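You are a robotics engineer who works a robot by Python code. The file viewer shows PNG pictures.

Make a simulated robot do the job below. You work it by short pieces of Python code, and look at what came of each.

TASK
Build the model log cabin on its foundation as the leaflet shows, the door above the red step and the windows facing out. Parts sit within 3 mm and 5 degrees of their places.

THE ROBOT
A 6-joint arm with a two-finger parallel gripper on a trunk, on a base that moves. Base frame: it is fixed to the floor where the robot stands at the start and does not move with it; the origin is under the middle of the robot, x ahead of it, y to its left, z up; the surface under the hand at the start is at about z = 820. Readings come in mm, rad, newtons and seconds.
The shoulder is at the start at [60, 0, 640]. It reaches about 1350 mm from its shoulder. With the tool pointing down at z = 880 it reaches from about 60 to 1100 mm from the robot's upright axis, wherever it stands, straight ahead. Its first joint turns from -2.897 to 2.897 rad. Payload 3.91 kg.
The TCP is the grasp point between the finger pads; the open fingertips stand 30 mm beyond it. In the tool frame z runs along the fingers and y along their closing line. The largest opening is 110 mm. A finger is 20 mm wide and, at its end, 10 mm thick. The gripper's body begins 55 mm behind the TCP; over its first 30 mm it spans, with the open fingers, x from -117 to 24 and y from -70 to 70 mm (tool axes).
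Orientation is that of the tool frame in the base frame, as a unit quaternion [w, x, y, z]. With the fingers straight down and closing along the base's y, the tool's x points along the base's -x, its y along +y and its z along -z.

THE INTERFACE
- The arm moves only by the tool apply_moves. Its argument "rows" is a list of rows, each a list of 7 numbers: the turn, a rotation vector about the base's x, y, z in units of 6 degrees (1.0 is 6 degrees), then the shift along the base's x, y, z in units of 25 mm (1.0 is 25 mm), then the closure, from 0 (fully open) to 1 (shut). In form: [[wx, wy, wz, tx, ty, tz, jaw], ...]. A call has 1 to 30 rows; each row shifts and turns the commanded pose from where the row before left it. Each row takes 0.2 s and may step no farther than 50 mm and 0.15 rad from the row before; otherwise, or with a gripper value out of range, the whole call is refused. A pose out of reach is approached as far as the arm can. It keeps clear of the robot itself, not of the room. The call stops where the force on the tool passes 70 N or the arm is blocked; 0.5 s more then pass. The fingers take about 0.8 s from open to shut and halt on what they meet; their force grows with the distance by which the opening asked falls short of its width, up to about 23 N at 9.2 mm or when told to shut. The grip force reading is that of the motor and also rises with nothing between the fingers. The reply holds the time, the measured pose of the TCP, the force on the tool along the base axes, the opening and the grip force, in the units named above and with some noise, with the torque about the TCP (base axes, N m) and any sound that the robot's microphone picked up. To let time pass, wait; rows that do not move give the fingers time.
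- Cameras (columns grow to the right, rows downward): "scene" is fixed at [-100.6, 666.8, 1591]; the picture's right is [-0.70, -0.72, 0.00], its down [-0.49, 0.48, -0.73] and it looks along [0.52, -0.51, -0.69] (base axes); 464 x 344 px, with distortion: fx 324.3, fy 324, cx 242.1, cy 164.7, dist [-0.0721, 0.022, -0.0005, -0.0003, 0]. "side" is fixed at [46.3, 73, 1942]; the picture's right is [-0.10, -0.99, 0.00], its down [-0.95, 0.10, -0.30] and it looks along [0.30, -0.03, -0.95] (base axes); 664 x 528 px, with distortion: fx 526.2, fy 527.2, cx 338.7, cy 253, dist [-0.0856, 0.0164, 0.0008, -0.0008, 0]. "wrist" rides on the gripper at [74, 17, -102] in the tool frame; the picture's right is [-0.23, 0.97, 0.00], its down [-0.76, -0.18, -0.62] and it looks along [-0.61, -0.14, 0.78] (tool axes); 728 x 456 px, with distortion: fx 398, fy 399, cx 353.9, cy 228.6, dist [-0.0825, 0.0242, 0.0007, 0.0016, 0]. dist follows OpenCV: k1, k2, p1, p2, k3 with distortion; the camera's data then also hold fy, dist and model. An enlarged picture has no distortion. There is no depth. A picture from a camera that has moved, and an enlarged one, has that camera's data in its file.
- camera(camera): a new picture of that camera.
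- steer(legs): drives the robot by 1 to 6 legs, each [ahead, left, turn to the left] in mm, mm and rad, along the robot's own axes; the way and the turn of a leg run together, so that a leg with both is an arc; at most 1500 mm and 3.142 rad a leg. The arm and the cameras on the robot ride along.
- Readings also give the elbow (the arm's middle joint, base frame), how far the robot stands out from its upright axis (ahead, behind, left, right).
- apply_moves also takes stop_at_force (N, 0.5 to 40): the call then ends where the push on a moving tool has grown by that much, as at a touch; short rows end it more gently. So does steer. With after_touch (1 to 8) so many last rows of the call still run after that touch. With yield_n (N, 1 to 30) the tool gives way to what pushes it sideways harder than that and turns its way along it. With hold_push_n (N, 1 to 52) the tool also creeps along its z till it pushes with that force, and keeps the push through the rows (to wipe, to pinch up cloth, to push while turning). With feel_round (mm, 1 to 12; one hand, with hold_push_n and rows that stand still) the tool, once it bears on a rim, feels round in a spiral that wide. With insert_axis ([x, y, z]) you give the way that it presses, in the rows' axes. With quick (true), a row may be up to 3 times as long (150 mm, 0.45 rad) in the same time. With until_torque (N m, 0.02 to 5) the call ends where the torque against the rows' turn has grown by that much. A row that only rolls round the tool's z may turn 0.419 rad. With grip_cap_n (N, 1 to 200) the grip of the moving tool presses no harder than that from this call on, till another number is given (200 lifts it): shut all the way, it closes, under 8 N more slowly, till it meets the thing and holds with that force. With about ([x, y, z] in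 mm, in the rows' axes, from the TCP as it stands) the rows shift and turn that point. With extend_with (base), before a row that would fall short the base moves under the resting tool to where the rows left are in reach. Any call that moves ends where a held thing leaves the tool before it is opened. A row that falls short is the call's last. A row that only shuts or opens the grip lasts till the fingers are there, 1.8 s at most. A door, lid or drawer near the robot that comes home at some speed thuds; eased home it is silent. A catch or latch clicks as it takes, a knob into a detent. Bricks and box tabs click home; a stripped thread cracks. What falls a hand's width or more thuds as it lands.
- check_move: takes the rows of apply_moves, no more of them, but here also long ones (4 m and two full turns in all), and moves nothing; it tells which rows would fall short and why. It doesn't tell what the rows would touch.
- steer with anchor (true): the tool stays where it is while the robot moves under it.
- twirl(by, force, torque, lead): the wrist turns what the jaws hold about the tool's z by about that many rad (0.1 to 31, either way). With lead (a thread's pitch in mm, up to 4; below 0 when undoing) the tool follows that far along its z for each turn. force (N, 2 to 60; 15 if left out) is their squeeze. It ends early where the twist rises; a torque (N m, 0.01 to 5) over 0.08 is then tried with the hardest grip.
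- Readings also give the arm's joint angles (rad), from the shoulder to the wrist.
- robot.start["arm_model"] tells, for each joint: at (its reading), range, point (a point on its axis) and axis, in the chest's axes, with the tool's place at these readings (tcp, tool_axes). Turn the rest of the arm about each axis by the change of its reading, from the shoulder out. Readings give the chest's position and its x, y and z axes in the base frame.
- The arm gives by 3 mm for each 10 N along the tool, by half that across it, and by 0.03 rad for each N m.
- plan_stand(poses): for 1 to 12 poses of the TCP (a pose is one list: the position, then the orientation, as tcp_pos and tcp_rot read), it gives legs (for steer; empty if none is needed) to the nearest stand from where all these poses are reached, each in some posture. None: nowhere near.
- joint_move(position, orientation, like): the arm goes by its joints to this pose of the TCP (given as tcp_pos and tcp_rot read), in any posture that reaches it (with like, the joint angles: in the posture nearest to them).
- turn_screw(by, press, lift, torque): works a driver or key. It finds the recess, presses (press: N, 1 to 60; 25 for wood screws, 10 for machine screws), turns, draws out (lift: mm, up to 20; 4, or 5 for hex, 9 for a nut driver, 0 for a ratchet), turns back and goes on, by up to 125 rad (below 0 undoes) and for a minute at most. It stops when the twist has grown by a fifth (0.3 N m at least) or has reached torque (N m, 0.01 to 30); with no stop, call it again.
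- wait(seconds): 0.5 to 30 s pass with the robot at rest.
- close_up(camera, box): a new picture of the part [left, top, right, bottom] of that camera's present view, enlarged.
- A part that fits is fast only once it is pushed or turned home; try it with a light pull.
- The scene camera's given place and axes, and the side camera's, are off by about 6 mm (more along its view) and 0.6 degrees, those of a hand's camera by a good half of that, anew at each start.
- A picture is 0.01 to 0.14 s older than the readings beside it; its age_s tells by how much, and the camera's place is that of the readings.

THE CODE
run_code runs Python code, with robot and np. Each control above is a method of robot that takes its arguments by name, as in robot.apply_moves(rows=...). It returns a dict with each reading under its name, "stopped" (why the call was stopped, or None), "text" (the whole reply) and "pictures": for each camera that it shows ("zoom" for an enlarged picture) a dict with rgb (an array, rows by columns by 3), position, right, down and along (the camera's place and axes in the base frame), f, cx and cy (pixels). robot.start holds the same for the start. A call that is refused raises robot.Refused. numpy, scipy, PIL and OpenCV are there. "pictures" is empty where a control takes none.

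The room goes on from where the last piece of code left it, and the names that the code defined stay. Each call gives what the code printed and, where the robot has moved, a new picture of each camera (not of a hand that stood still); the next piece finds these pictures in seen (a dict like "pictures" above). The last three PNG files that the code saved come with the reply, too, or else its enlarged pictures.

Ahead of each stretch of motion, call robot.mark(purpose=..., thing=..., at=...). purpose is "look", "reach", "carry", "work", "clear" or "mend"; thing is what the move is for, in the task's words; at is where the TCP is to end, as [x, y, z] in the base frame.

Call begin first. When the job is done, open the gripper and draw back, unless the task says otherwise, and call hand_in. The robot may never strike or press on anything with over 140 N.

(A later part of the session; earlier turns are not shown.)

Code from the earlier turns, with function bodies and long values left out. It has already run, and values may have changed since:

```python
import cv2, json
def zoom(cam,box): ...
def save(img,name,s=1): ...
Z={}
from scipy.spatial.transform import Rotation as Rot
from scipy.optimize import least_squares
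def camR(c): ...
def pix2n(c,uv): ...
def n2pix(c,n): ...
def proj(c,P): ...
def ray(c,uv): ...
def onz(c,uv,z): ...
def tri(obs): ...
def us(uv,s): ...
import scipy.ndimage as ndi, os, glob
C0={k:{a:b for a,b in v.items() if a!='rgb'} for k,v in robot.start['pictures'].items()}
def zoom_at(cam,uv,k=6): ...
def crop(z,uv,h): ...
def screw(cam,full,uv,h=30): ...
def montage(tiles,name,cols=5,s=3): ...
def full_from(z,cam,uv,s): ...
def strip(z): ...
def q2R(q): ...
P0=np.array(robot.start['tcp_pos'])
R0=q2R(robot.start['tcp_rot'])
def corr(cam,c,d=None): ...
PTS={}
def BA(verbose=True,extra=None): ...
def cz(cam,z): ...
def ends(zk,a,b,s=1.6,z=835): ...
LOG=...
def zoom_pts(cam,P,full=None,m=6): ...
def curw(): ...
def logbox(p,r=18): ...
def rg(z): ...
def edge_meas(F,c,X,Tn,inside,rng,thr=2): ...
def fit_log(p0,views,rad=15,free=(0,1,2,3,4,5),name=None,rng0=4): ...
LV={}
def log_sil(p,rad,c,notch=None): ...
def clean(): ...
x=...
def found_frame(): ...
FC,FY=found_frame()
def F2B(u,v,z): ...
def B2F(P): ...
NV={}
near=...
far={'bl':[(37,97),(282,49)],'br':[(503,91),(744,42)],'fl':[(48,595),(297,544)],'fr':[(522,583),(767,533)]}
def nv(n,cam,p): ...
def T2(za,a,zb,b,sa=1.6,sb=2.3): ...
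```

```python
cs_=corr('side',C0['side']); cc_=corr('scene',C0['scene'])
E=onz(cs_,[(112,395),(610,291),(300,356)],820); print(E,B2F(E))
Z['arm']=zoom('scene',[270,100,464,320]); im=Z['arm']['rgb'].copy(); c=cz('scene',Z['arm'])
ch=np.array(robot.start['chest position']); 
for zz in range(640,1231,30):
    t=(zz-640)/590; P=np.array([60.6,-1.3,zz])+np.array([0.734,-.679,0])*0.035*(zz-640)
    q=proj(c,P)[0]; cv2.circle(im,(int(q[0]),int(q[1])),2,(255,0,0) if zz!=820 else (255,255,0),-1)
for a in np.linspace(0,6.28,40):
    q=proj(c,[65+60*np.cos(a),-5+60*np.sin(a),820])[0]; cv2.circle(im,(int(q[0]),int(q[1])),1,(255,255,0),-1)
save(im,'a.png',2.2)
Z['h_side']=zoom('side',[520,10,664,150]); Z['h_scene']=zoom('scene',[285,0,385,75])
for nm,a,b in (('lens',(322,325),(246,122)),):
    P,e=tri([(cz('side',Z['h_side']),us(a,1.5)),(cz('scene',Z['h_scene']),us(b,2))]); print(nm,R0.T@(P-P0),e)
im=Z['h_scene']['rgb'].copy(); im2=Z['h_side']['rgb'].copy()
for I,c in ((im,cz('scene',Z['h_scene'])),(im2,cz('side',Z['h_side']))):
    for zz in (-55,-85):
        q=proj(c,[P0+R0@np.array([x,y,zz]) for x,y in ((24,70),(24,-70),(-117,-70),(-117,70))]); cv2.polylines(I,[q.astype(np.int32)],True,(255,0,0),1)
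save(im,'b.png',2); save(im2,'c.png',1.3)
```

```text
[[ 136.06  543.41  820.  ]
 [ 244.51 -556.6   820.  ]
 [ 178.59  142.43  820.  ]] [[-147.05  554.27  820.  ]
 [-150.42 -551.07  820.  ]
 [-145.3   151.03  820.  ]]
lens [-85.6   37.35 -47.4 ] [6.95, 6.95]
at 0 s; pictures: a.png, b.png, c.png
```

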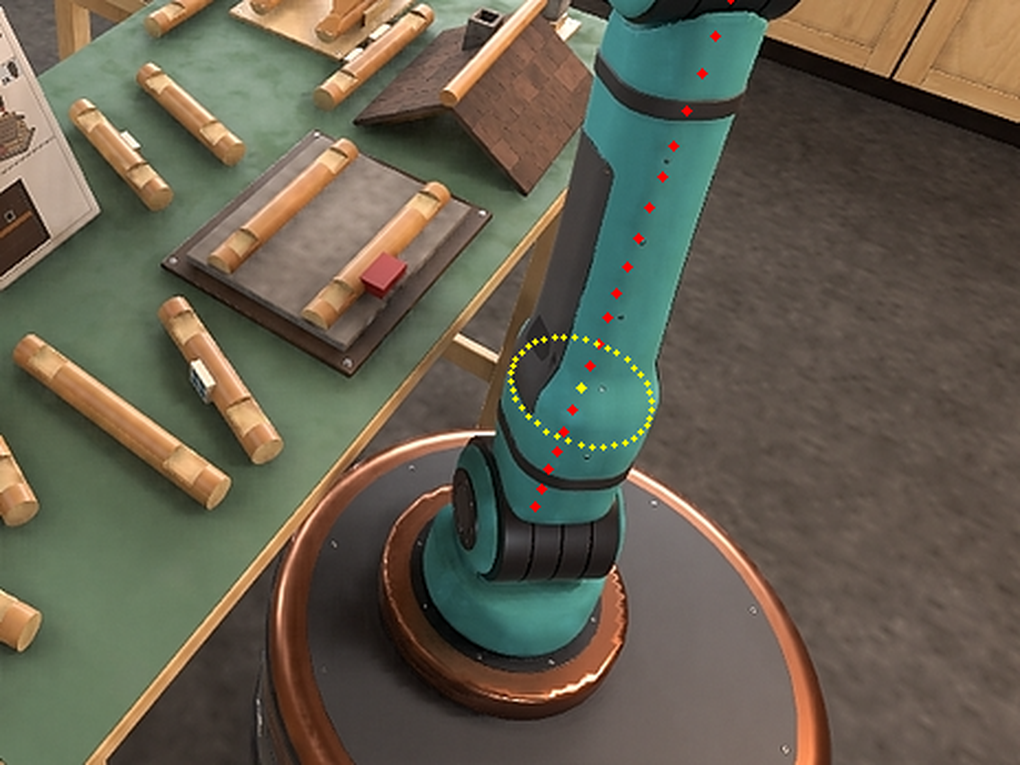

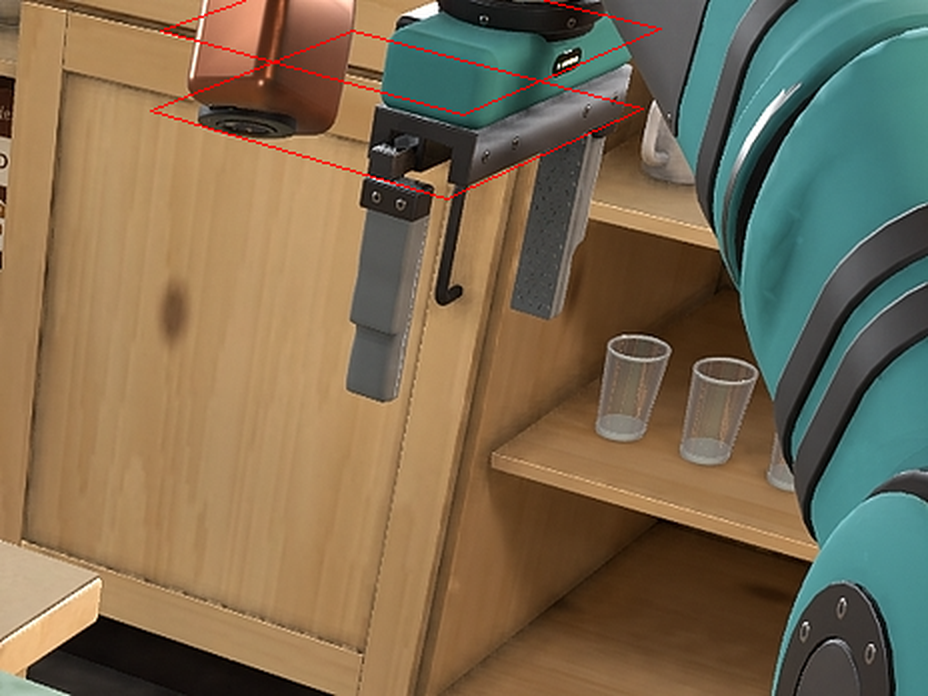

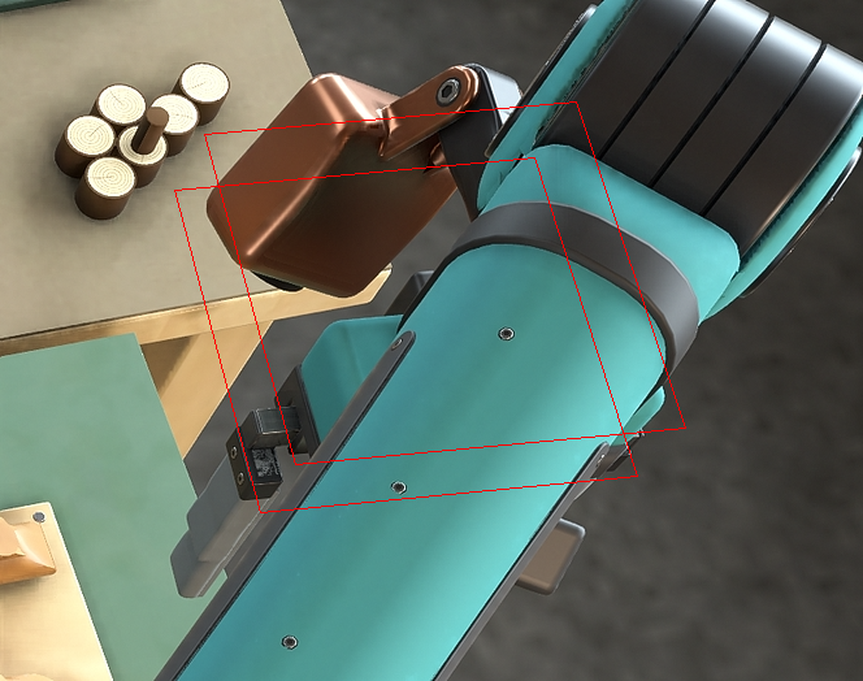

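```python
def L2loc(p,P):
    a=np.array([np.cos(p[3]),np.sin(p[3]),0]); n=np.array([-a[1],a[0],0]); d=np.atleast_2d(P)-p[:3]; return np.c_[d@a,d@n,d[:,2]]
for k,zk,pts in (('D1','right',[(375,88),(464,73),(468,93),(380,108)]),('D2','right',[(424,668),(502,653),(507,672),(429,688),(567,638),(660,621),(665,640),(572,658)]),('W1','mid',[(358,402),(388,403),(376,505),(343,502)]),('W2','left',[(862,429),(882,432),(863,505),(843,500)])):
    print(k); print(L2loc(LOG[k],onz(cz('side',Z[zk]),us(pts,1.6),845.5)))
for nm,args in {'W1 a':('mid',(388,403),'s_mid',(373,426)),'W1 b':('mid',(376,505),'s_mid',(419,478))}.items():
    P,e=T2(*args); print(nm,L2loc(LOG['W1'],P),e)
z=zoom('wrist',[420,150,560,240]); save(z['rgb'],'a.png',1.3)
z=zoom('wrist',[380,0,520,88]); save(z['rgb'],'b.png',1.3)
AM=robot.start['arm_model']; CHP=np.array(robot.start['chest position']); CHR=np.array(robot.start['chest axes']).T
def FK(q):
    R=np.eye(3); t=np.zeros(3); pts=[]
    for i in range(7):
        ax=np.array(AM['axis'][i]); p=np.array(AM['point'][i]); pts.append(CHP+CHR@(R@p+t))
        if np.linalg.norm(ax)<.5: continue
        Ri=Rot.from_rotvec(ax/np.linalg.norm(ax)*(q[i]-AM['at'][i])).as_matrix(); t=R@(p-Ri@p)+t; R=R@Ri
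    return CHP+CHR@(R@np.array(AM['tcp'])+t),CHR@R@np.array(AM['tool_axes']).T,np.array(pts)
RD=np.diag([-1.,1,-1])
def Ryaw(y): return Rot.from_rotvec([0,0,y]).as_matrix()@RD
def IK(P,yaw,q0=None):
    h=np.arctan2(P[1]+1.3,P[0]-60.6); q=np.array([-h,0,0,1.6,0,1.5,h-yaw]) if q0 is None else np.array(q0); idx=[0,1,3,4,5,6]
    def f(x):
        qq=q.copy(); qq[idx]=x; p,R,_=FK(qq); return np.r_[p-P,300*Rot.from_matrix(R@Ryaw(yaw).T).as_rotvec()]
    s=least_squares(f,q[idx]); q[idx]=s.x; return q
print(FK(AM['at'])[:2])
for k,v in LOG.items():
    q=IK(np.r_[v[:2],854],v[3]); print(k,q)
print(IK(F2B(0,80,872),FY),IK(F2B(-55,0,888),FY-np.pi/2),IK(F2B(-55,0,888),FY+np.pi/2))
```

```text
D1
[[-10.36 -19.14  12.15]
 [-46.96 -19.18  12.15]
 [-46.2   -9.92  12.15]
 [-10.08  -9.82  12.15]]
D2
[[ 44.96 -18.22  10.71]
 [ 14.66 -18.13  10.71]
 [ 14.94 -10.26  10.71]
 [ 45.29  -9.96  10.71]
 [-10.95 -19.05  10.71]
 [-47.19 -18.59  10.71]
 [-46.79 -10.69  10.71]
 [-10.5  -10.77  10.71]]
W1
[[ 14.29 -10.17  11.78]
 [ 14.98 -18.02  11.78]
 [-14.42 -18.82  11.78]
 [-14.64 -10.18  11.78]]
W2
[[ 14.81  18.28  11.57]
 [ 15.32  10.12  11.57]
 [-14.98   9.82  11.57]
 [-14.72  18.13  11.57]]
W1 a [[ 14.27 -18.37  12.43]] [0.45, 0.45]
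W1 b [[-14.07 -18.87  10.54]] [0.25, 0.25]
(array([ 502.5 , -411.05, 1138.44]), array([[-1.,  0.,  0.],
       [ 0.,  1., -0.],
       [-0., -0., -1.]]))
S1 [ 0.06 -0.08  0.    2.06  0.    1.16  0.14]
W1 [-0.14 -0.07  0.    2.05  0.    1.16  0.37]
S2 [-0.88 -0.07  0.    2.05  0.    1.16  1.14]
W2 [-0.75 -0.44  0.    2.35  0.    1.24  1.07]
L1 [-0.86 -0.27  0.    2.23  0.    1.18  0.8 ]
L2 [-1.07  0.03  0.    1.94  0.    1.17  0.8 ]
D1 [ 0.33  0.24  0.    1.68  0.    1.22 -1.99]
D2 [ 0.55 -0.1   0.    2.07  0.    1.16 -2.22]
[-0.31 -0.52  0.    2.36  0.    1.31  0.21] [-0.01 -0.65  0.    2.39 -0.    1.4   1.48] [-0.01 -0.65  0.    2.39  0.    1.4  -1.66]
at 0 s; pictures: a.png, b.png
```

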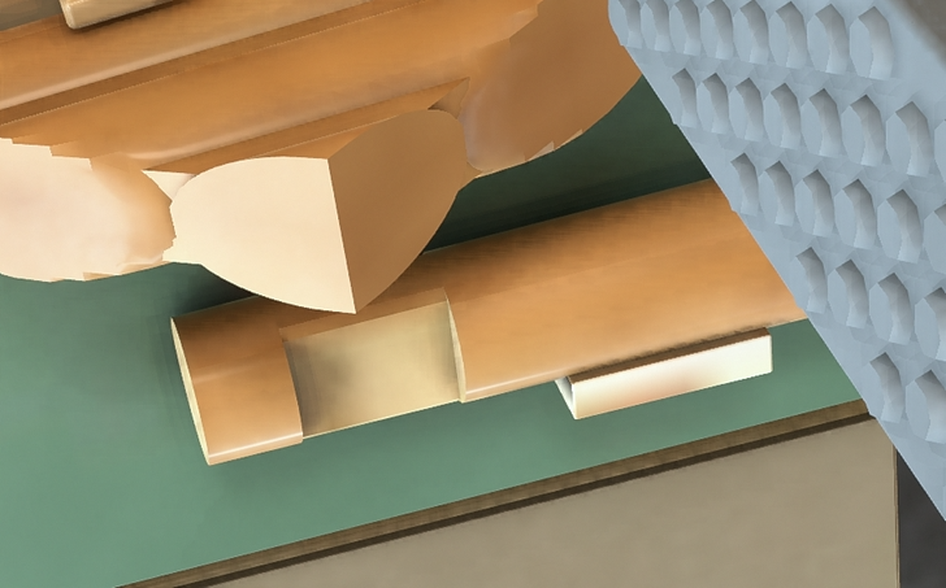

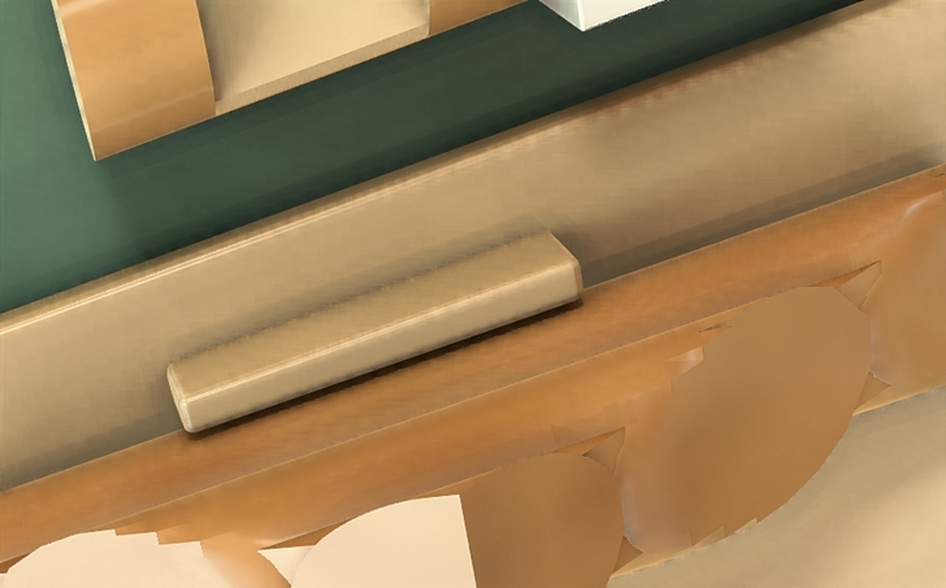

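```python
ST={'P':P0.copy(),'R':R0.copy(),'jaw':0.0,'last':robot.start}
HIST=[]
def yaw_of(R): M=R@RD.T; return np.arctan2(M[1,0],M[0,0])
def jaw_for(w): return float(np.clip(1-w/110,0,1))
def report(r):
    R=q2R(r['tcp_rot']); P=np.array(r['tcp_pos']); tilt=np.degrees(Rot.from_matrix(R@Ryaw(yaw_of(R)).T).as_rotvec())[:2]
    print('t',r['clock'],'P',P,'yaw %.2f'%np.degrees(yaw_of(R)),'tilt',tilt,'| cmd',ST['P'],'%.2f'%np.degrees(yaw_of(ST['R'])),'| F',r['force'],'T',r['ft_torque'],'w',r['width'],'g',r['gripper_force'],'stop',r['stopped'])
    for l in r['text'].split('\n'):
        if any(k in l.lower() for k in('sound','heard','click','thud','short','touch','slip','left the')): print('  >>',l)
def send(rows,**kw):
    out=None
    for i in range(0,len(rows),30):
        rr=[[float(x) for x in r] for r in rows[i:i+30]]
        out=robot.apply_moves(rows=rr,**kw)
        for r in rr:
            ST['P']=ST['P']+25*np.array(r[3:6]); ST['R']=Rot.from_rotvec(np.radians(6)*np.array(r[:3])).as_matrix()@ST['R']; ST['jaw']=r[6]
        ST['last']=out; HIST.append(out)
        if out['stopped']:
            ST['P']=np.array(out['tcp_pos']); ST['R']=q2R(out['tcp_rot']); break
    report(out); return out
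def bez(C,t):
    C=np.array(C,float)
    while len(C)>1: C=C[:-1]*(1-t)+C[1:]*t
    return C[0]
def rounded(W,rad):
    W=[np.array(w,float) for w in W]; pts=[W[0]]
    for i in range(1,len(W)-1):
        a,b=W[i-1]-W[i],W[i+1]-W[i]; la,lb=np.linalg.norm(a),np.linalg.norm(b); r=rad[i-1] if np.ndim(rad) else rad
        ra,rb=(r if np.ndim(r) else (r,r))
        ra=min(ra,la*(1 if i==1 else .5)); rb=min(rb,lb*(1 if i==len(W)-2 else .5))
        pts+=[bez([W[i]+a/la*ra,W[i],W[i]+b/lb*rb],t) for t in np.linspace(0,1,30)]
    pts.append(W[-1]); pts=np.array(pts); s=np.r_[0,np.cumsum(np.linalg.norm(np.diff(pts,axis=0),axis=1))]
    S=np.linspace(0,s[-1],400); return np.c_[[np.interp(S,s,pts[:,k]) for k in range(3)]].T,S
def sstep(x): x=np.clip(x,0,1); return x*x*(3-2*x)
def lstep(x,e=.2):
    x=np.clip(x,0,1); v=1/(1-e); return np.where(x<e,v*x*x/(2*e),np.where(x>1-e,1-v*(1-x)**2/(2*e),v*(x-e/2)))
def plan(W,dyaw=0,jaw=None,rad=60,turn=(0,0),jw=(0,0),v=42,w=.14,Rend=None,ramp=2.5):
    # W: waypoints after the present pose; turn/jw: mm of path at start/end that stay free of turn / jaw change
    pts,S=rounded([ST['P']]+list(W),rad); L=S[-1]
    fr=lstep((S-turn[0])/max(1e-6,L-turn[0]-turn[1]))
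    R1=Rot.from_rotvec([0,0,dyaw]).as_matrix()@ST['R']
    ex=np.zeros(3) if Rend is None else Rot.from_matrix(Rend@R1.T).as_rotvec()
    cost=np.r_[0,np.cumsum(np.maximum(np.diff(S)/v,np.abs(np.diff(fr))*(abs(dyaw)+np.linalg.norm(ex))/w))]
    n=max(2,int(np.ceil(cost[-1]+ramp))); e=min(.5,ramp/n); tt=lstep(np.arange(n+1)/n,e)*cost[-1]
    ss=np.interp(tt,cost,S); Pp=np.c_[[np.interp(ss,S,pts[:,k]) for k in range(3)]].T; ff=np.interp(ss,S,fr)
    Rs=[Rot.from_rotvec(ex*f)*Rot.from_rotvec([0,0,dyaw*f]) for f in ff]
    j0=ST['jaw']; j1=j0 if jaw is None else jaw
    jj=np.where((ss>jw[0])|(jw[0]==0),j1,j0)
    rows=[np.r_[(Rs[i+1]*Rs[i].inv()).as_rotvec()/np.radians(6),(Pp[i+1]-Pp[i])/25,jj[i+1]] for i in range(n)]
    return np.array(rows)
def wrap(a): return (a+np.pi)%(2*np.pi)-np.pi
def go(W,yaw=None,dyaw=None,check=False,kw={},**k):
    if yaw is not None:
        d=wrap(yaw-yaw_of(ST['R'])) if dyaw is None else dyaw+wrap(yaw-yaw_of(ST['R'])-dyaw)
        rows=plan(W,dyaw=d,Rend=Ryaw(yaw),**k)
    else: rows=plan(W,**k)
    if check:
        print(len(rows),'rows'); print(np.c_[ST['P']+25*np.cumsum(rows[:,3:6],0),np.degrees(yaw_of(ST['R']))+6*np.cumsum(rows[:,2]),rows[:,6]]); print(robot.check_move(rows=rows[:30].tolist())['text']); return rows
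    return send(rows,**kw)
p=LOG['S1']; H=np.r_[p[:2],905]
robot.mark(purpose='reach',thing='first plain short log',at=[p[0],p[1],854])
r=go([np.r_[p[:2],1000],H],yaw=p[3],jaw=jaw_for(52),rad=[(200,80)])
print(r['text'])
```

```text
t 4.0 P [575.7 -31.4 906.2] yaw -11.25 tilt [-0.14 -0.22] | cmd [574.68 -31.08 905.  ] -11.19 | F [-0.7, -0.3, 0.3] T [-0.01, -0.01, -0.01] w 51.5 g 0.0 stop None
clock: 4.0
tcp_pos: [575.7, -31.4, 906.2]
tcp_rot: [0.002, 0.098, 0.995, -0.001]
force: [-0.7, -0.3, 0.3]
ft_torque: [-0.01, -0.01, -0.01]
width: 51.5
gripper_force: 0.0
joint angles: [0.059, -0.117, 0.0, 1.995, -0.002, 1.258, 0.138]
elbow: [36.9, 1.0, 1234.3]
joints allow a turn about the tool's z of: [2.793, -3.142]
robot x, y, heading: [1.5, -0.3, 0.002]
stands out: [700.0, 305.0, 305.0, 305.0]
chest position: [61.6, 0.5, 639.1]
chest axes: [[1.0, 0.0, -0.0024], [0.0, 1.0, 0.0001], [0.0024, -0.0001, 1.0]]
at 4 s; pictures: scene, wrist, side
```

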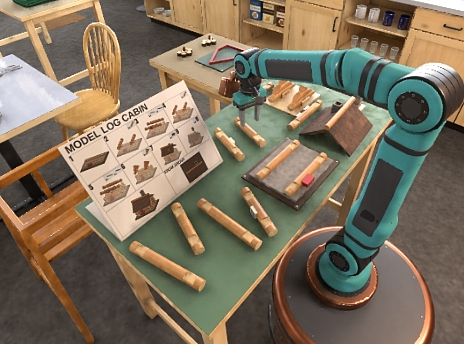

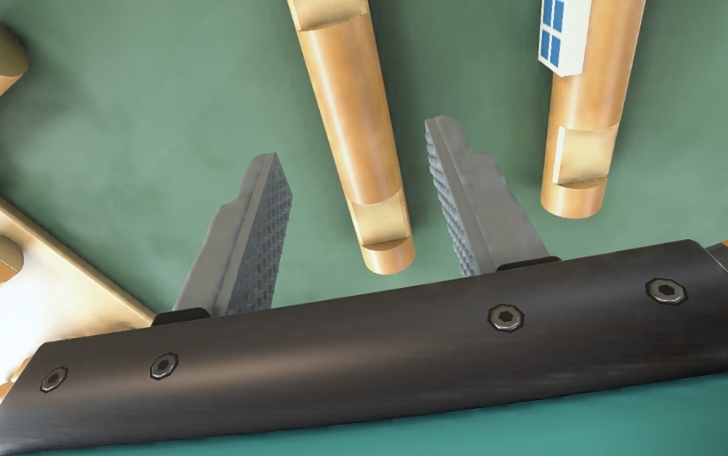

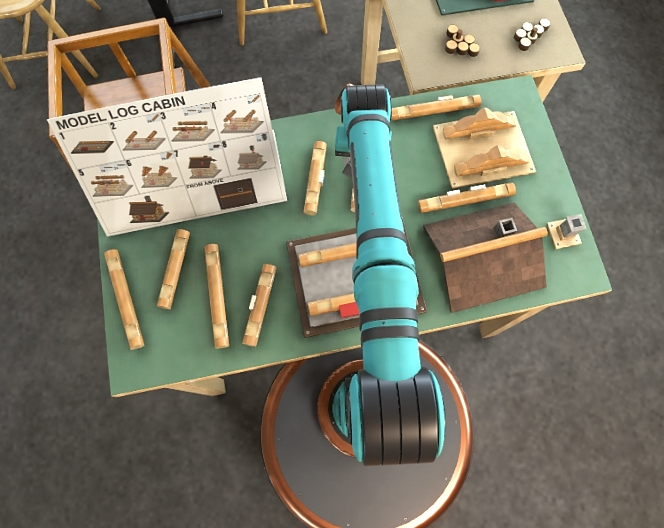

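```python
def mount(r,c=None):
    c=c or r['pictures']['wrist']; R=q2R(r['tcp_rot']); return R.T@(c['position']-np.array(r['tcp_pos'])),np.degrees(Rot.from_matrix(R.T@camR(c)).as_rotvec())
print(mount(robot.start)); print(mount(r)); print(mount(r,seen['wrist'])); print(r['pictures']['wrist']['position'],seen['wrist']['position'])
def wfull():
    return zoom('wrist',[0,0,728,456])
zw=zoom('wrist',[230,0,680,285])
for k in('S1','W1'):
    x,e,n=fit_log(LOG[k],[('wrist',zw)],rad=14.72,free=(0,1,2,3),name='a.png' if k=='S1' else None,rng0=3); print(k,x[:3],np.degrees(x[3]),e,n,'was',LOG[k][:3],np.degrees(LOG[k][3]))
WV={'S1':zw}
Z['roof2']=zoom('side',[415,190,600,320]); save(Z['roof2']['rgb'],'b.png',1.6)
Z['s_roof2']=zoom('scene',[292,85,385,160]); save(Z['s_roof2']['rgb'],'c.png',2.3)
LV['D2']=[(cam,zoom_pts(cam,logbox(LOG['D2']))) for cam in('side','scene')]
x,e,n=fit_log(LOG['D2'],LV['D2']); print(x,np.degrees(x[3])); LOG['D2']=x
```

```text
(array([  73.9 ,   15.09, -102.63]), array([-27.34, -34.38,  98.85]))
Traceback (most recent call last):
  File "code20", line 4, in <module>
    print(mount(robot.start)); print(mount(r)); print(mount(r,seen['wrist'])); print(r['pictures']['wrist']['position'],seen['wrist']['position'])
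                                     ~~~~~^^^
  File "code20", line 3, in mount
    c=c or r['pictures']['wrist']; R=q2R(r['tcp_rot']); return R.T@(c['position']-np.array(r['tcp_pos'])),np.degrees(Rot.from_matrix(R.T@camR(c)).as_rotvec())
           ~~~~~~~~~~~~~^^^^^^^^^
KeyError: 'wrist'
at 4 s; pictures: none, as the robot has not moved
```

```python
print(r['pictures'].keys()); print(mount(r,seen['wrist'])); print(seen['wrist']['position'],curw()['position'])
def wfull():
    return zoom('wrist',[0,0,728,456])
zw=zoom('wrist',[230,0,680,285])
for k in('S1','W1'):
    x,e,n=fit_log(LOG[k],[('wrist',zw)],rad=14.72,free=(0,1,2,3),name='a.png' if k=='S1' else None,rng0=3); print(k,x[:3],np.degrees(x[3]),e,n,'was',LOG[k][:3],np.degrees(LOG[k][3]))
WV={'S1':zw}
Z['roof2']=zoom('side',[415,190,600,320]); save(Z['roof2']['rgb'],'b.png',1.6)
Z['s_roof2']=zoom('scene',[292,85,385,160]); save(Z['s_roof2']['rgb'],'c.png',2.3)
LV['D2']=[(cam,zoom_pts(cam,logbox(LOG['D2']))) for cam in('side','scene')]
x,e,n=fit_log(LOG['D2'],LV['D2']); print(x,np.degrees(x[3])); LOG['D2']=x
```

```text
dict_keys([])
(array([  75.77,   16.39, -102.14]), array([-27.32, -34.64,  98.84]))
[ 504.2   -0.3 1008. ] [ 504.2   -0.3 1008. ]
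S1 [574.02 -29.84 833.98] -11.313585589416356 0.02196079864388267 67 was [574.68 -31.08 834.16] -11.194423519683193
W1 [578.34  73.81 833.71] -13.208039408308677 0.01402869571262308 42 was [579.23  72.73 833.72] -13.163905401462413
[ 493.2  -268.05  834.72    1.67  225.83   14.64] 95.79536013535463
at 4 s; pictures: a.png, b.png, c.png
```

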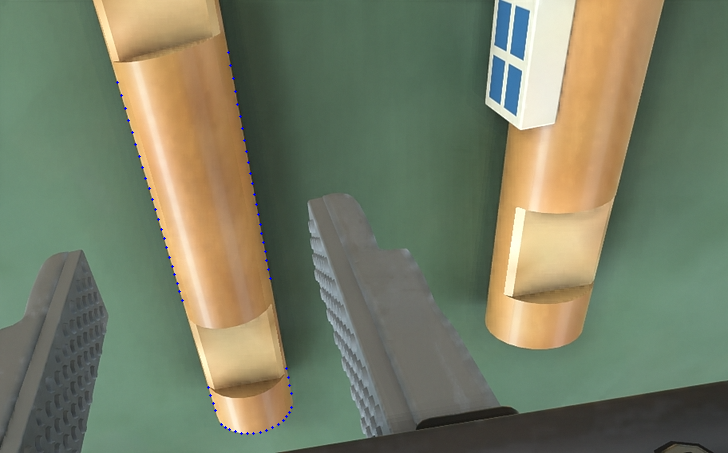

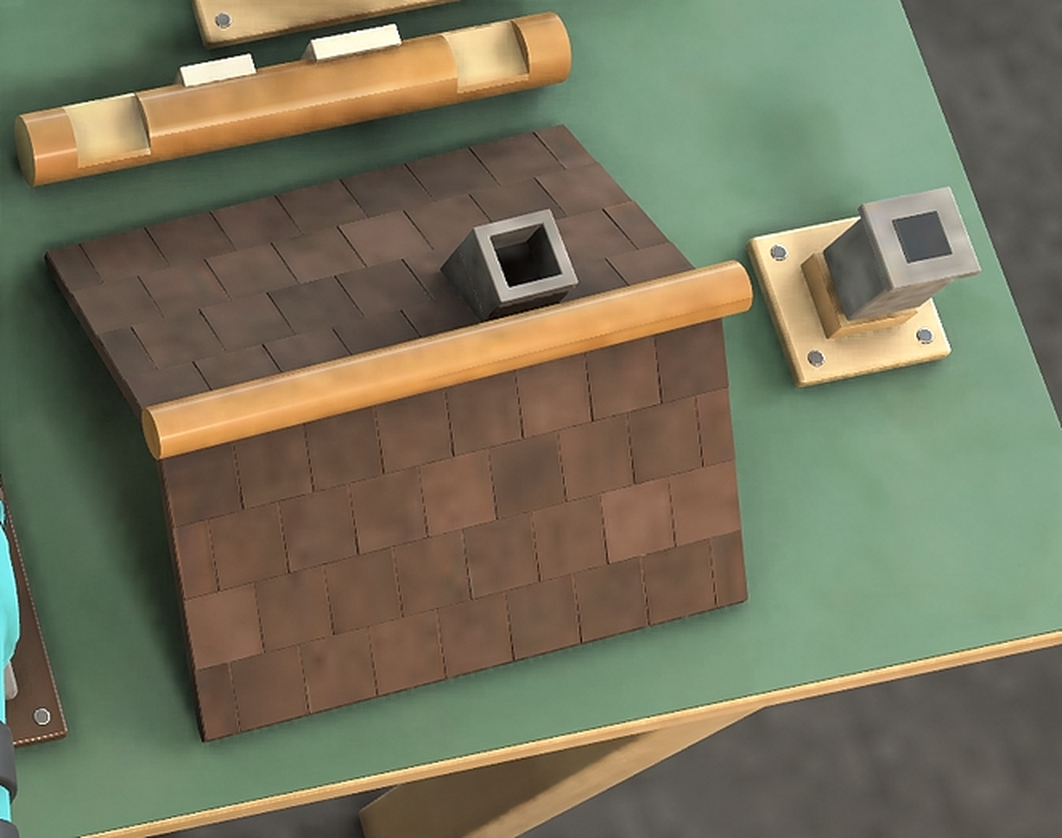

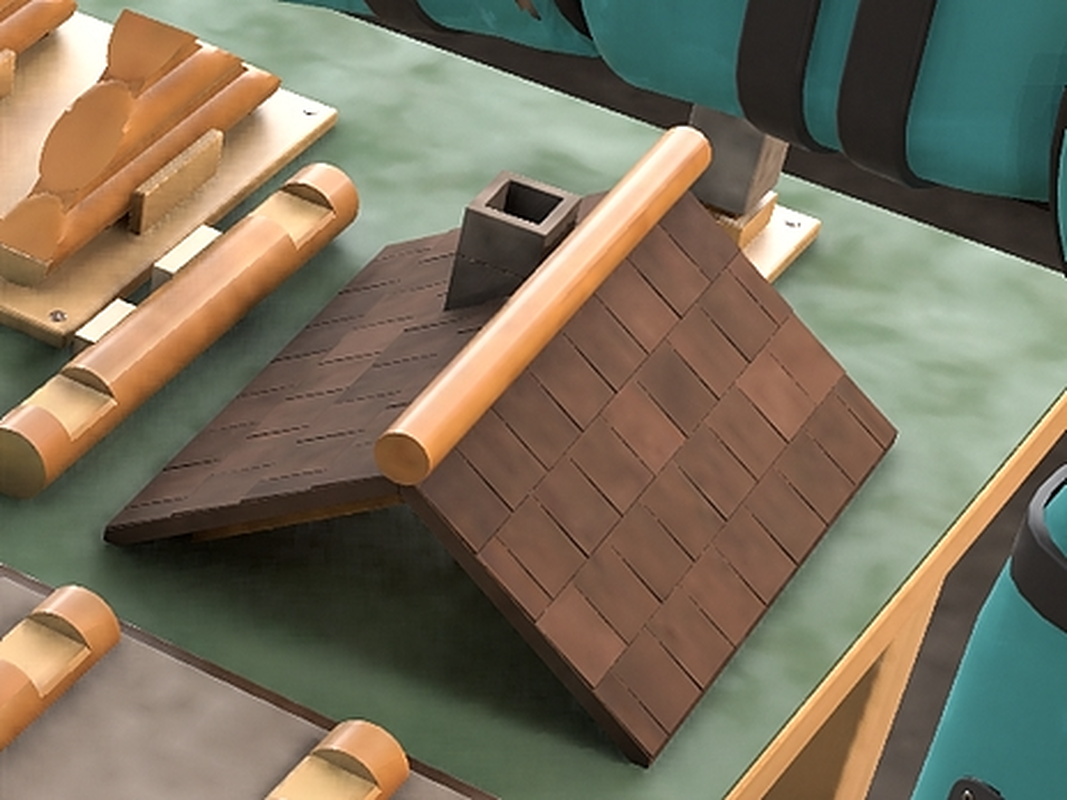

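```python
M0,_=mount(robot.start); RM0=R0.T@camR(C0['wrist'])
def vtcp(c=None):
    c=c or curw(); R=camR(c)@RM0.T; return c['position']-R@M0,R
Pv,Rv=vtcp(); print('vision tcp',Pv,np.degrees(yaw_of(Rv)))
def line(P,yaw=None,v=20,jaw=None,**kw):
    return go([P],yaw=yaw,v=v,jaw=jaw,ramp=1.5,kw=kw)
def grip(j,**kw): return send([[0,0,0,0,0,0,j]],**kw)
tgt=np.array([574.02,-29.84,854.0]); off=ST['P']-Pv; print(off)
line(tgt+off,yaw=np.radians(-11.3),v=22)
r=grip(1.0)
if 24<r['width']<33:
    H=F2B(0,-80,900)
    robot.mark(purpose='carry',thing='first plain short log',at=F2B(0,-80,872).tolist())
    go([np.r_[ST['P'][:2],925],np.r_[H[:2],925],H],yaw=FY,rad=[(50,70),(60,25)],turn=(25,10))
```

```text
vision tcp [574.25 -30.2  905.91] -11.32557408735936
[ 0.44 -0.89 -0.91]
t 5.1 P [575.3 -30.7 853.9] yaw -11.25 tilt [-0.14 -0.22] | cmd [574.46 -30.73 853.09] -11.30 | F [0.8, -0.9, -0.5] T [-0.01, -0.02, 0.02] w 51.5 g 0.1 stop None
t 5.9 P [575.5 -30.9 853.7] yaw -11.25 tilt [-0.13 -0.1 ] | cmd [574.46 -30.73 853.09] -11.30 | F [0.7, 0.8, -0.1] T [0.02, -0.01, 0.0] w 0.3 g 17.1 stop None
at 6 s; pictures: scene, wrist, side
```

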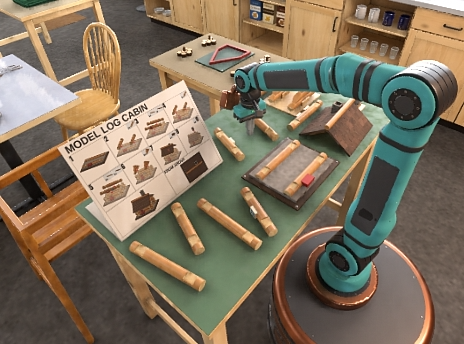

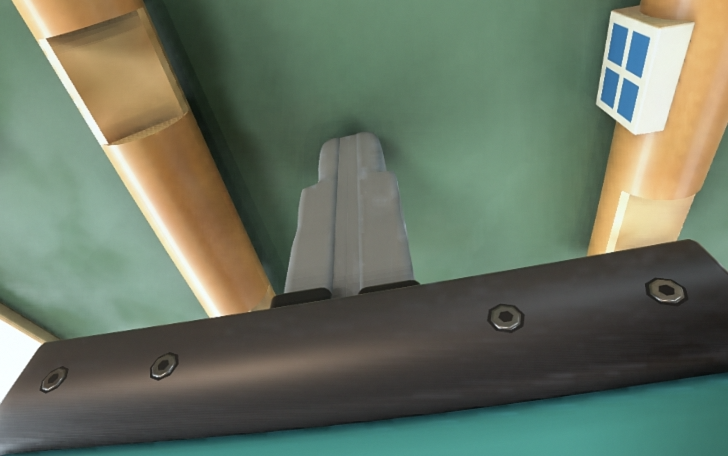

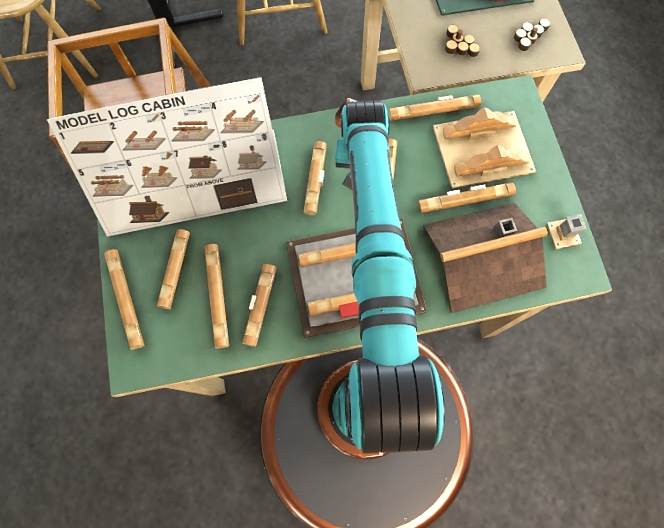

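```python
for h in HIST[-2:]: print(h['text'],h['pictures'].keys()); print()
z=zoom('scene',[205,80,305,165]); save(z['rgb'],'a.png',2.3); Z['m1']=z
z=zoom('side',[310,110,430,215]); save(z['rgb'],'b.png',1.5); Z['m2']=z
z=wfull(); save(z['rgb'],'c.png',1.4); Z['m3']=z
print(vtcp())
```

```text
clock: 5.1
tcp_pos: [575.3, -30.7, 853.9]
tcp_rot: [0.002, 0.098, 0.995, -0.001]
force: [0.8, -0.9, -0.5]
ft_torque: [-0.01, -0.02, 0.02]
width: 51.5
gripper_force: 0.1
joint angles: [0.059, -0.093, 0.0, 2.07, -0.002, 1.161, 0.138]
elbow: [51.8, -1.3, 1233.2]
joints allow a turn about the tool's z of: [2.793, -3.142]
robot x, y, heading: [1.5, -0.3, 0.002]
stands out: [699.0, 305.0, 305.0, 305.0]
chest position: [61.7, 0.4, 639.1]
chest axes: [[1.0, 0.0, -0.0025], [0.0, 1.0, 0.0001], [0.0025, -0.0001, 1.0]] dict_keys([])

clock: 5.9
tcp_pos: [575.5, -30.9, 853.7]
tcp_rot: [0.001, 0.098, 0.995, -0.001]
force: [0.7, 0.8, -0.1]
mean force: [-0.33, 0.26, 0.36]
ft_torque: [0.02, -0.01, 0.0]
width: 0.3
gripper_force: 17.1
joint angles: [0.059, -0.091, 0.0, 2.068, -0.002, 1.161, 0.138]
elbow: [50.9, -0.9, 1236.3]
joints allow a turn about the tool's z of: [2.793, -3.142]
robot x, y, heading: [1.5, -0.3, 0.002]
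stands out: [700.0, 305.0, 305.0, 305.0]
chest position: [61.7, 0.4, 639.1]
chest axes: [[1.0, 0.0, -0.0025], [0.0, 1.0, 0.0001], [0.0025, -0.0001, 1.0]] dict_keys([])

(array([576.01, -29.23, 853.94]), array([[-0.98,  0.2 ,  0.  ],
       [ 0.2 ,  0.98, -0.  ],
       [-0.01, -0.  , -1.  ]]))
at 6 s; pictures: a.png, b.png, c.png
```

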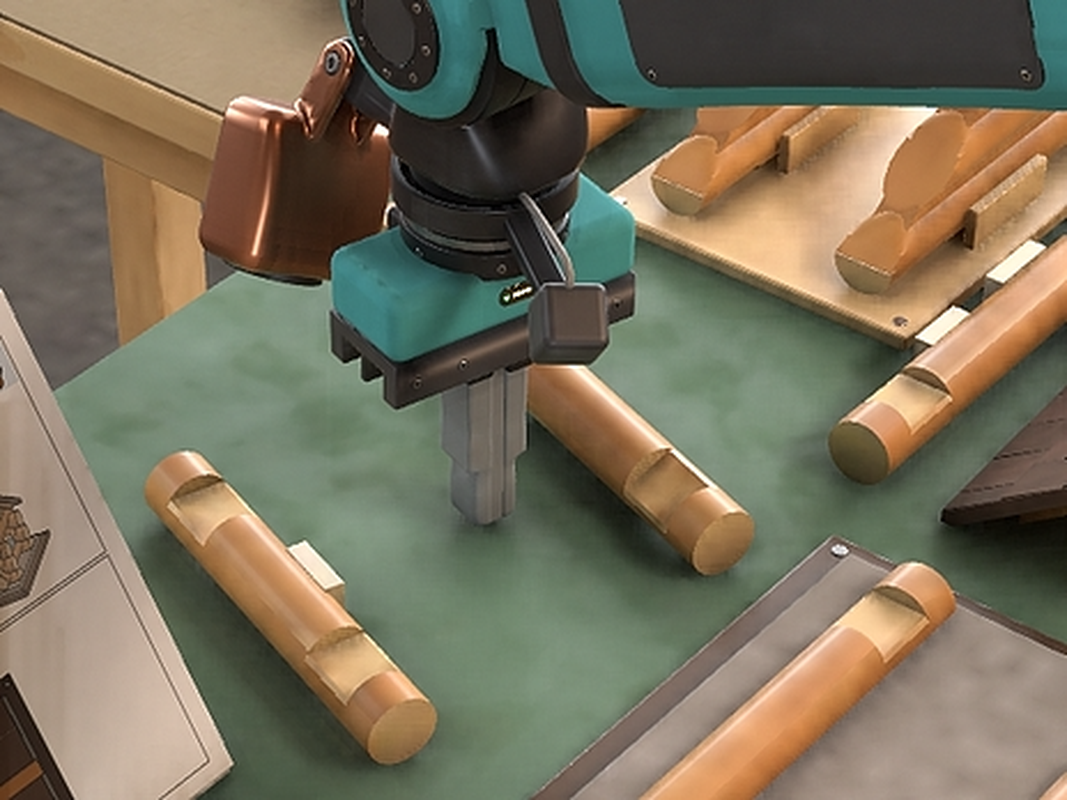

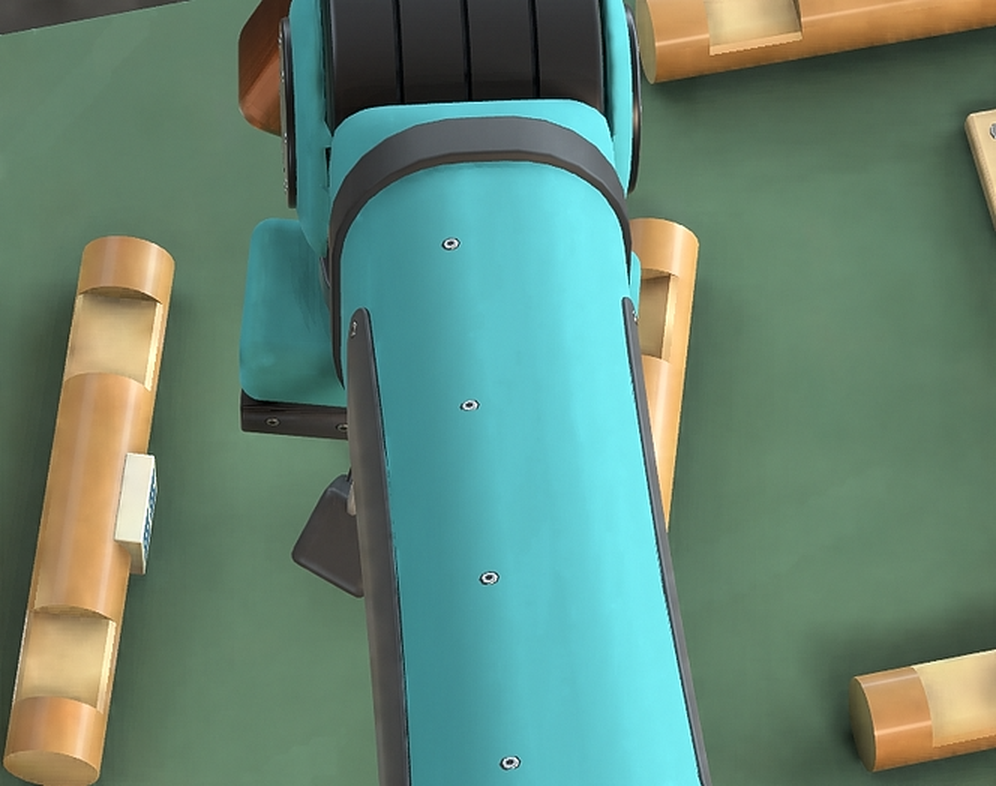

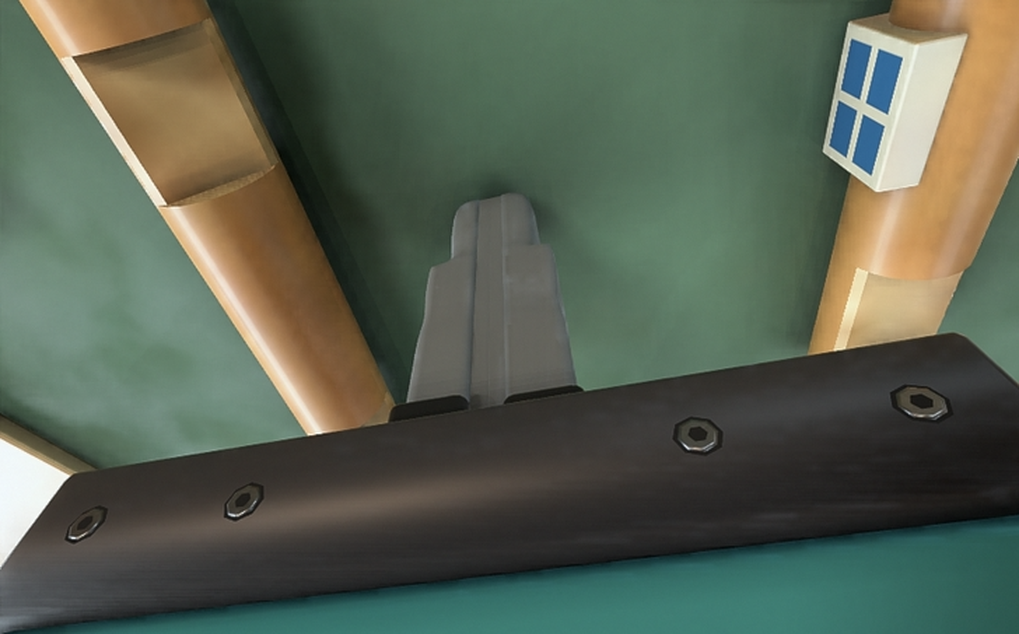

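```python
p=LOG['S1'].copy()
e1=onz(cz('scene',Z['m1']),us([(725,543)],2.3),834)[0]; e2=onz(cz('side',Z['m2']),us([(664,240)],1.5),834)[0]; print(e1,e2)
p[:2]=(e1+e2)[:2]/2; p[3]=np.arctan2(*(e2-e1)[1::-1]); p[4]=176
zw=zoom('wrist',[0,0,420,330])
x,e,n=fit_log(p,[('wrist',zw)],rad=14.72,free=(0,1,3),rng0=4); print(x,np.degrees(x[3]),e,n)
x,e,n=fit_log(x,[('wrist',zw),('scene',Z['m1'])],rad=14.72,free=(0,1,2,3),name='a.png',rng0=3); print(x,np.degrees(x[3]),e,n)
S1b=x
zq=zoom('wrist',[20,0,260,160]); save(zq['rgb'],'b.png',1.5)
for k in ('W1','D1','D2','S2','W2','L1','L2'):
    v=[(cam,zoom_pts(cam,logbox(LOG[k]))) for cam in('side','scene')]
    x,e,n=fit_log(LOG[k],v[:1],rad=14.72,free=(0,1,3)); print(k,x[:2]-LOG[k][:2],round(e,2),n)
```

```text
[482.08 -73.96 834.  ] [ 653.66 -118.15  834.  ]
numpy/_core/fromnumeric.py:3860: RuntimeWarning: Mean of empty slice.
  return _methods._mean(a, axis=axis, dtype=dtype,
numpy/_core/_methods.py:144: RuntimeWarning: invalid value encountered in scalar divide
  ret = ret.dtype.type(ret / rcount)
[567.87 -96.06 834.16  -0.25 176.    14.72] -14.440180254652095 nan 0
[558.19 -81.56 847.15  -0.24 176.    14.72] -13.6147947057608 0.11278910976144958 88
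W1 [0.05 0.  ] 0.06 80
D1 [0.01 0.15] 0.08 90
D2 [-0.05 -0.02] 0.03 84
S2 [0.23 0.14] 0.02 90
W2 [ 0.02 -0.  ] 0.02 81
L1 [0.04 0.01] 0.05 90
L2 [0.04 0.03] 0.02 90
at 6 s; pictures: a.png, b.png
```

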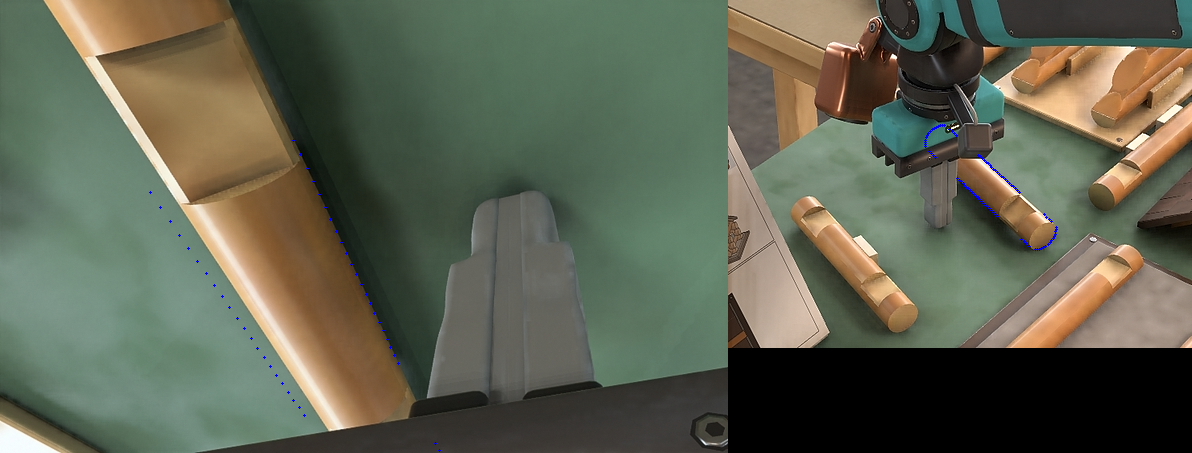

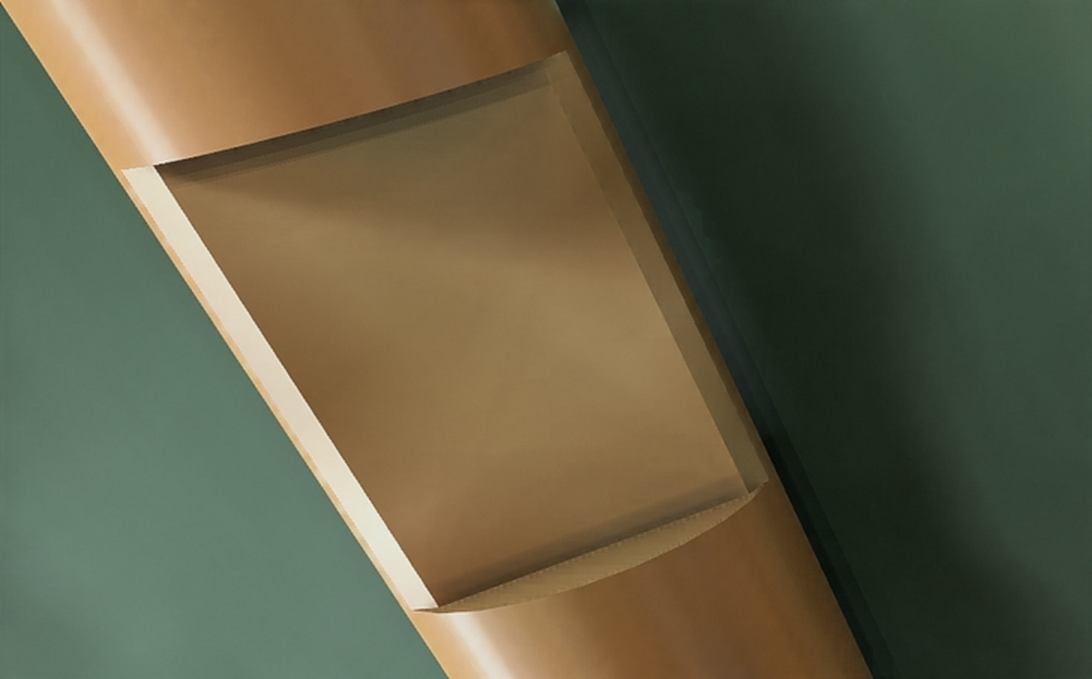

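```python
zs=zoom('scene',[240,110,300,155]); save(zs['rgb'],'a.png',2.3)
cq=cz('wrist',zq); cm=cz('scene',Z['m1'])
for a,b in (((123,170),(712,487)),((567,51),(665,533)),((411,609),(672,447)),((767,481),(626,492))):
    print(tri([(cq,us(a,1.5)),(cm,us(b,2.3))]))
print(strip(zq)); print(strip(zw)); print(curw())
```

```text
(array([498.98, -83.4 , 846.51]), [0.86, 0.86])
(array([504.05, -61.25, 832.84]), [1.52, 1.52])
(array([528.37, -92.14, 845.41]), [1.33, 1.33])
(array([533.  , -69.09, 832.92]), [2.13, 2.13])
{'position': array([506. ,   0.5, 956.1]), 'right': array([ 0.41,  0.91, -0.  ]), 'down': array([ 0.71, -0.32,  0.63]), 'along': array([ 0.57, -0.26, -0.78]), 'f': 1025.4, 'cx': 948.4, 'cy': 631.0, 'age_s': 0.034}
{'position': array([506. ,   0.5, 956.1]), 'right': array([ 0.41,  0.91, -0.  ]), 'down': array([ 0.71, -0.32,  0.63]), 'along': array([ 0.57, -0.26, -0.78]), 'f': 511.3, 'cx': 517.2, 'cy': 315.4, 'age_s': 0.034}
{'position': array([506. ,   0.5, 956.1]), 'right': array([ 0.41,  0.91, -0.  ]), 'down': array([ 0.71, -0.32,  0.63]), 'along': array([ 0.57, -0.26, -0.78]), 'f': 398.0, 'cx': 353.9, 'cy': 228.6, 'fy': 399.0, 'dist': array([-0.08,  0.02,  0.  ,  0.  ,  0.  ]), 'model': 'radial', 'age_s': 0.034}
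at 6 s; pictures: a.png
```

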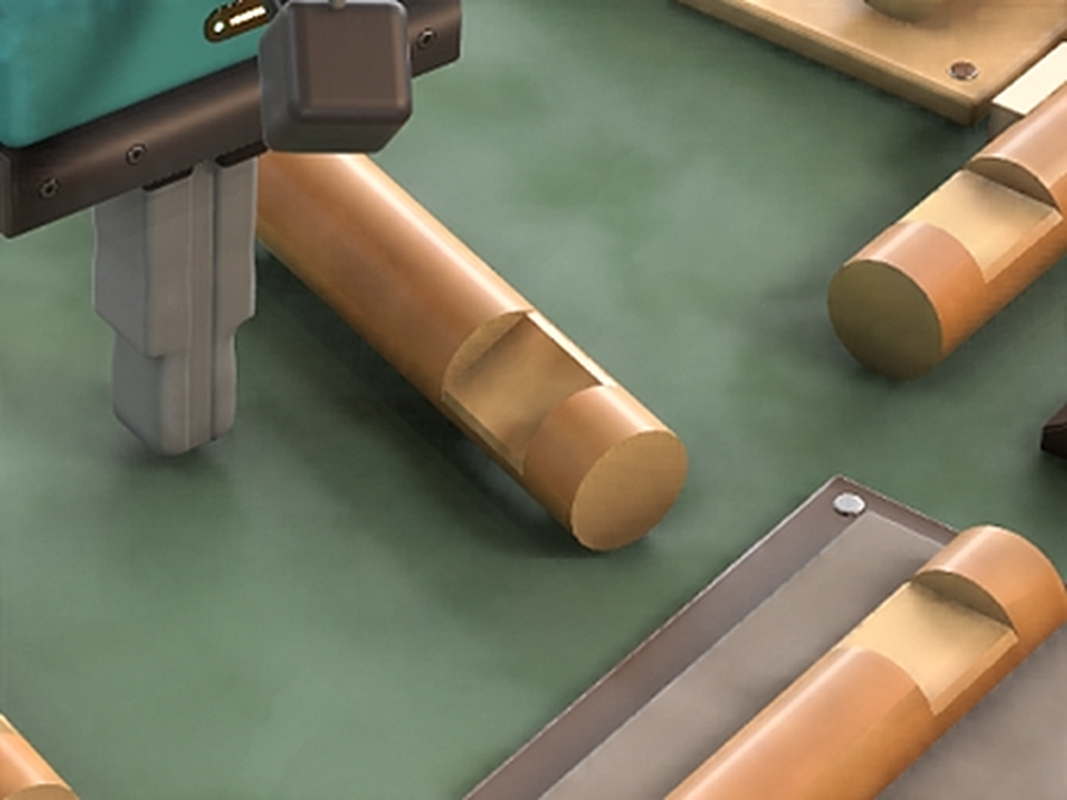

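```python
p=np.array([568.6,-93,833.9,np.radians(-14.4),176])
x,e,n=fit_log(p,[('wrist',zw)],rad=14.72,free=(0,1,2,3),rng0=4); print(x,np.degrees(x[3]),e,n)
def logR(yaw,roll): return Rot.from_rotvec([0,0,yaw]).as_matrix()@Rot.from_rotvec([roll,0,0]).as_matrix()
def f(y):
    R=logR(y[3],y[4]); r=[]
    for (s,t),a in (((-1,-1),(123,170)),((-1,1),(567,51)),((1,-1),(411,609)),((1,1),(767,481))):
        X=y[:3]+R@[-55+s*y[5],t*14.72*np.cos(y[6]),14.72*np.sin(y[6])]; r+=list(proj(cq,X)[0]-us(a,1.5))
    a=R[:,0]; d=y[:3]-x[:3]; r+=list((d-(d@a)*a)*20)+[(y[3]-x[3])*2000]
    return r
s=least_squares(f,np.r_[x[:4],-.5,15.1,.45]); y=s.x; print(y[:3],np.degrees(y[[3,4,6]]),y[5],s.fun)
S1b=np.r_[y[:4],176]; S1roll=y[4]
im=zs['rgb'].copy(); c=cz('scene',zs)
for q in proj(c,log_sil(S1b,14.72,c)[0]): cv2.circle(im,(int(round(q[0])),int(round(q[1]))),1,(0,0,255),-1)
save(im,'a.png',2)
```

```text
[224376.58 -54566.39    895.1       0.14    176.       14.72] 7.915156015525182 nan 0
[170217.6  -62522.55    894.84] [      8.36  265666.1  -476368.44] 29941.06944213225 [ 834.93 1787.12  538.93 1866.45  907.97 1493.78  670.64 1579.11    0.     -0.01   -5.09   15.43]
at 6 s; pictures: a.png
```

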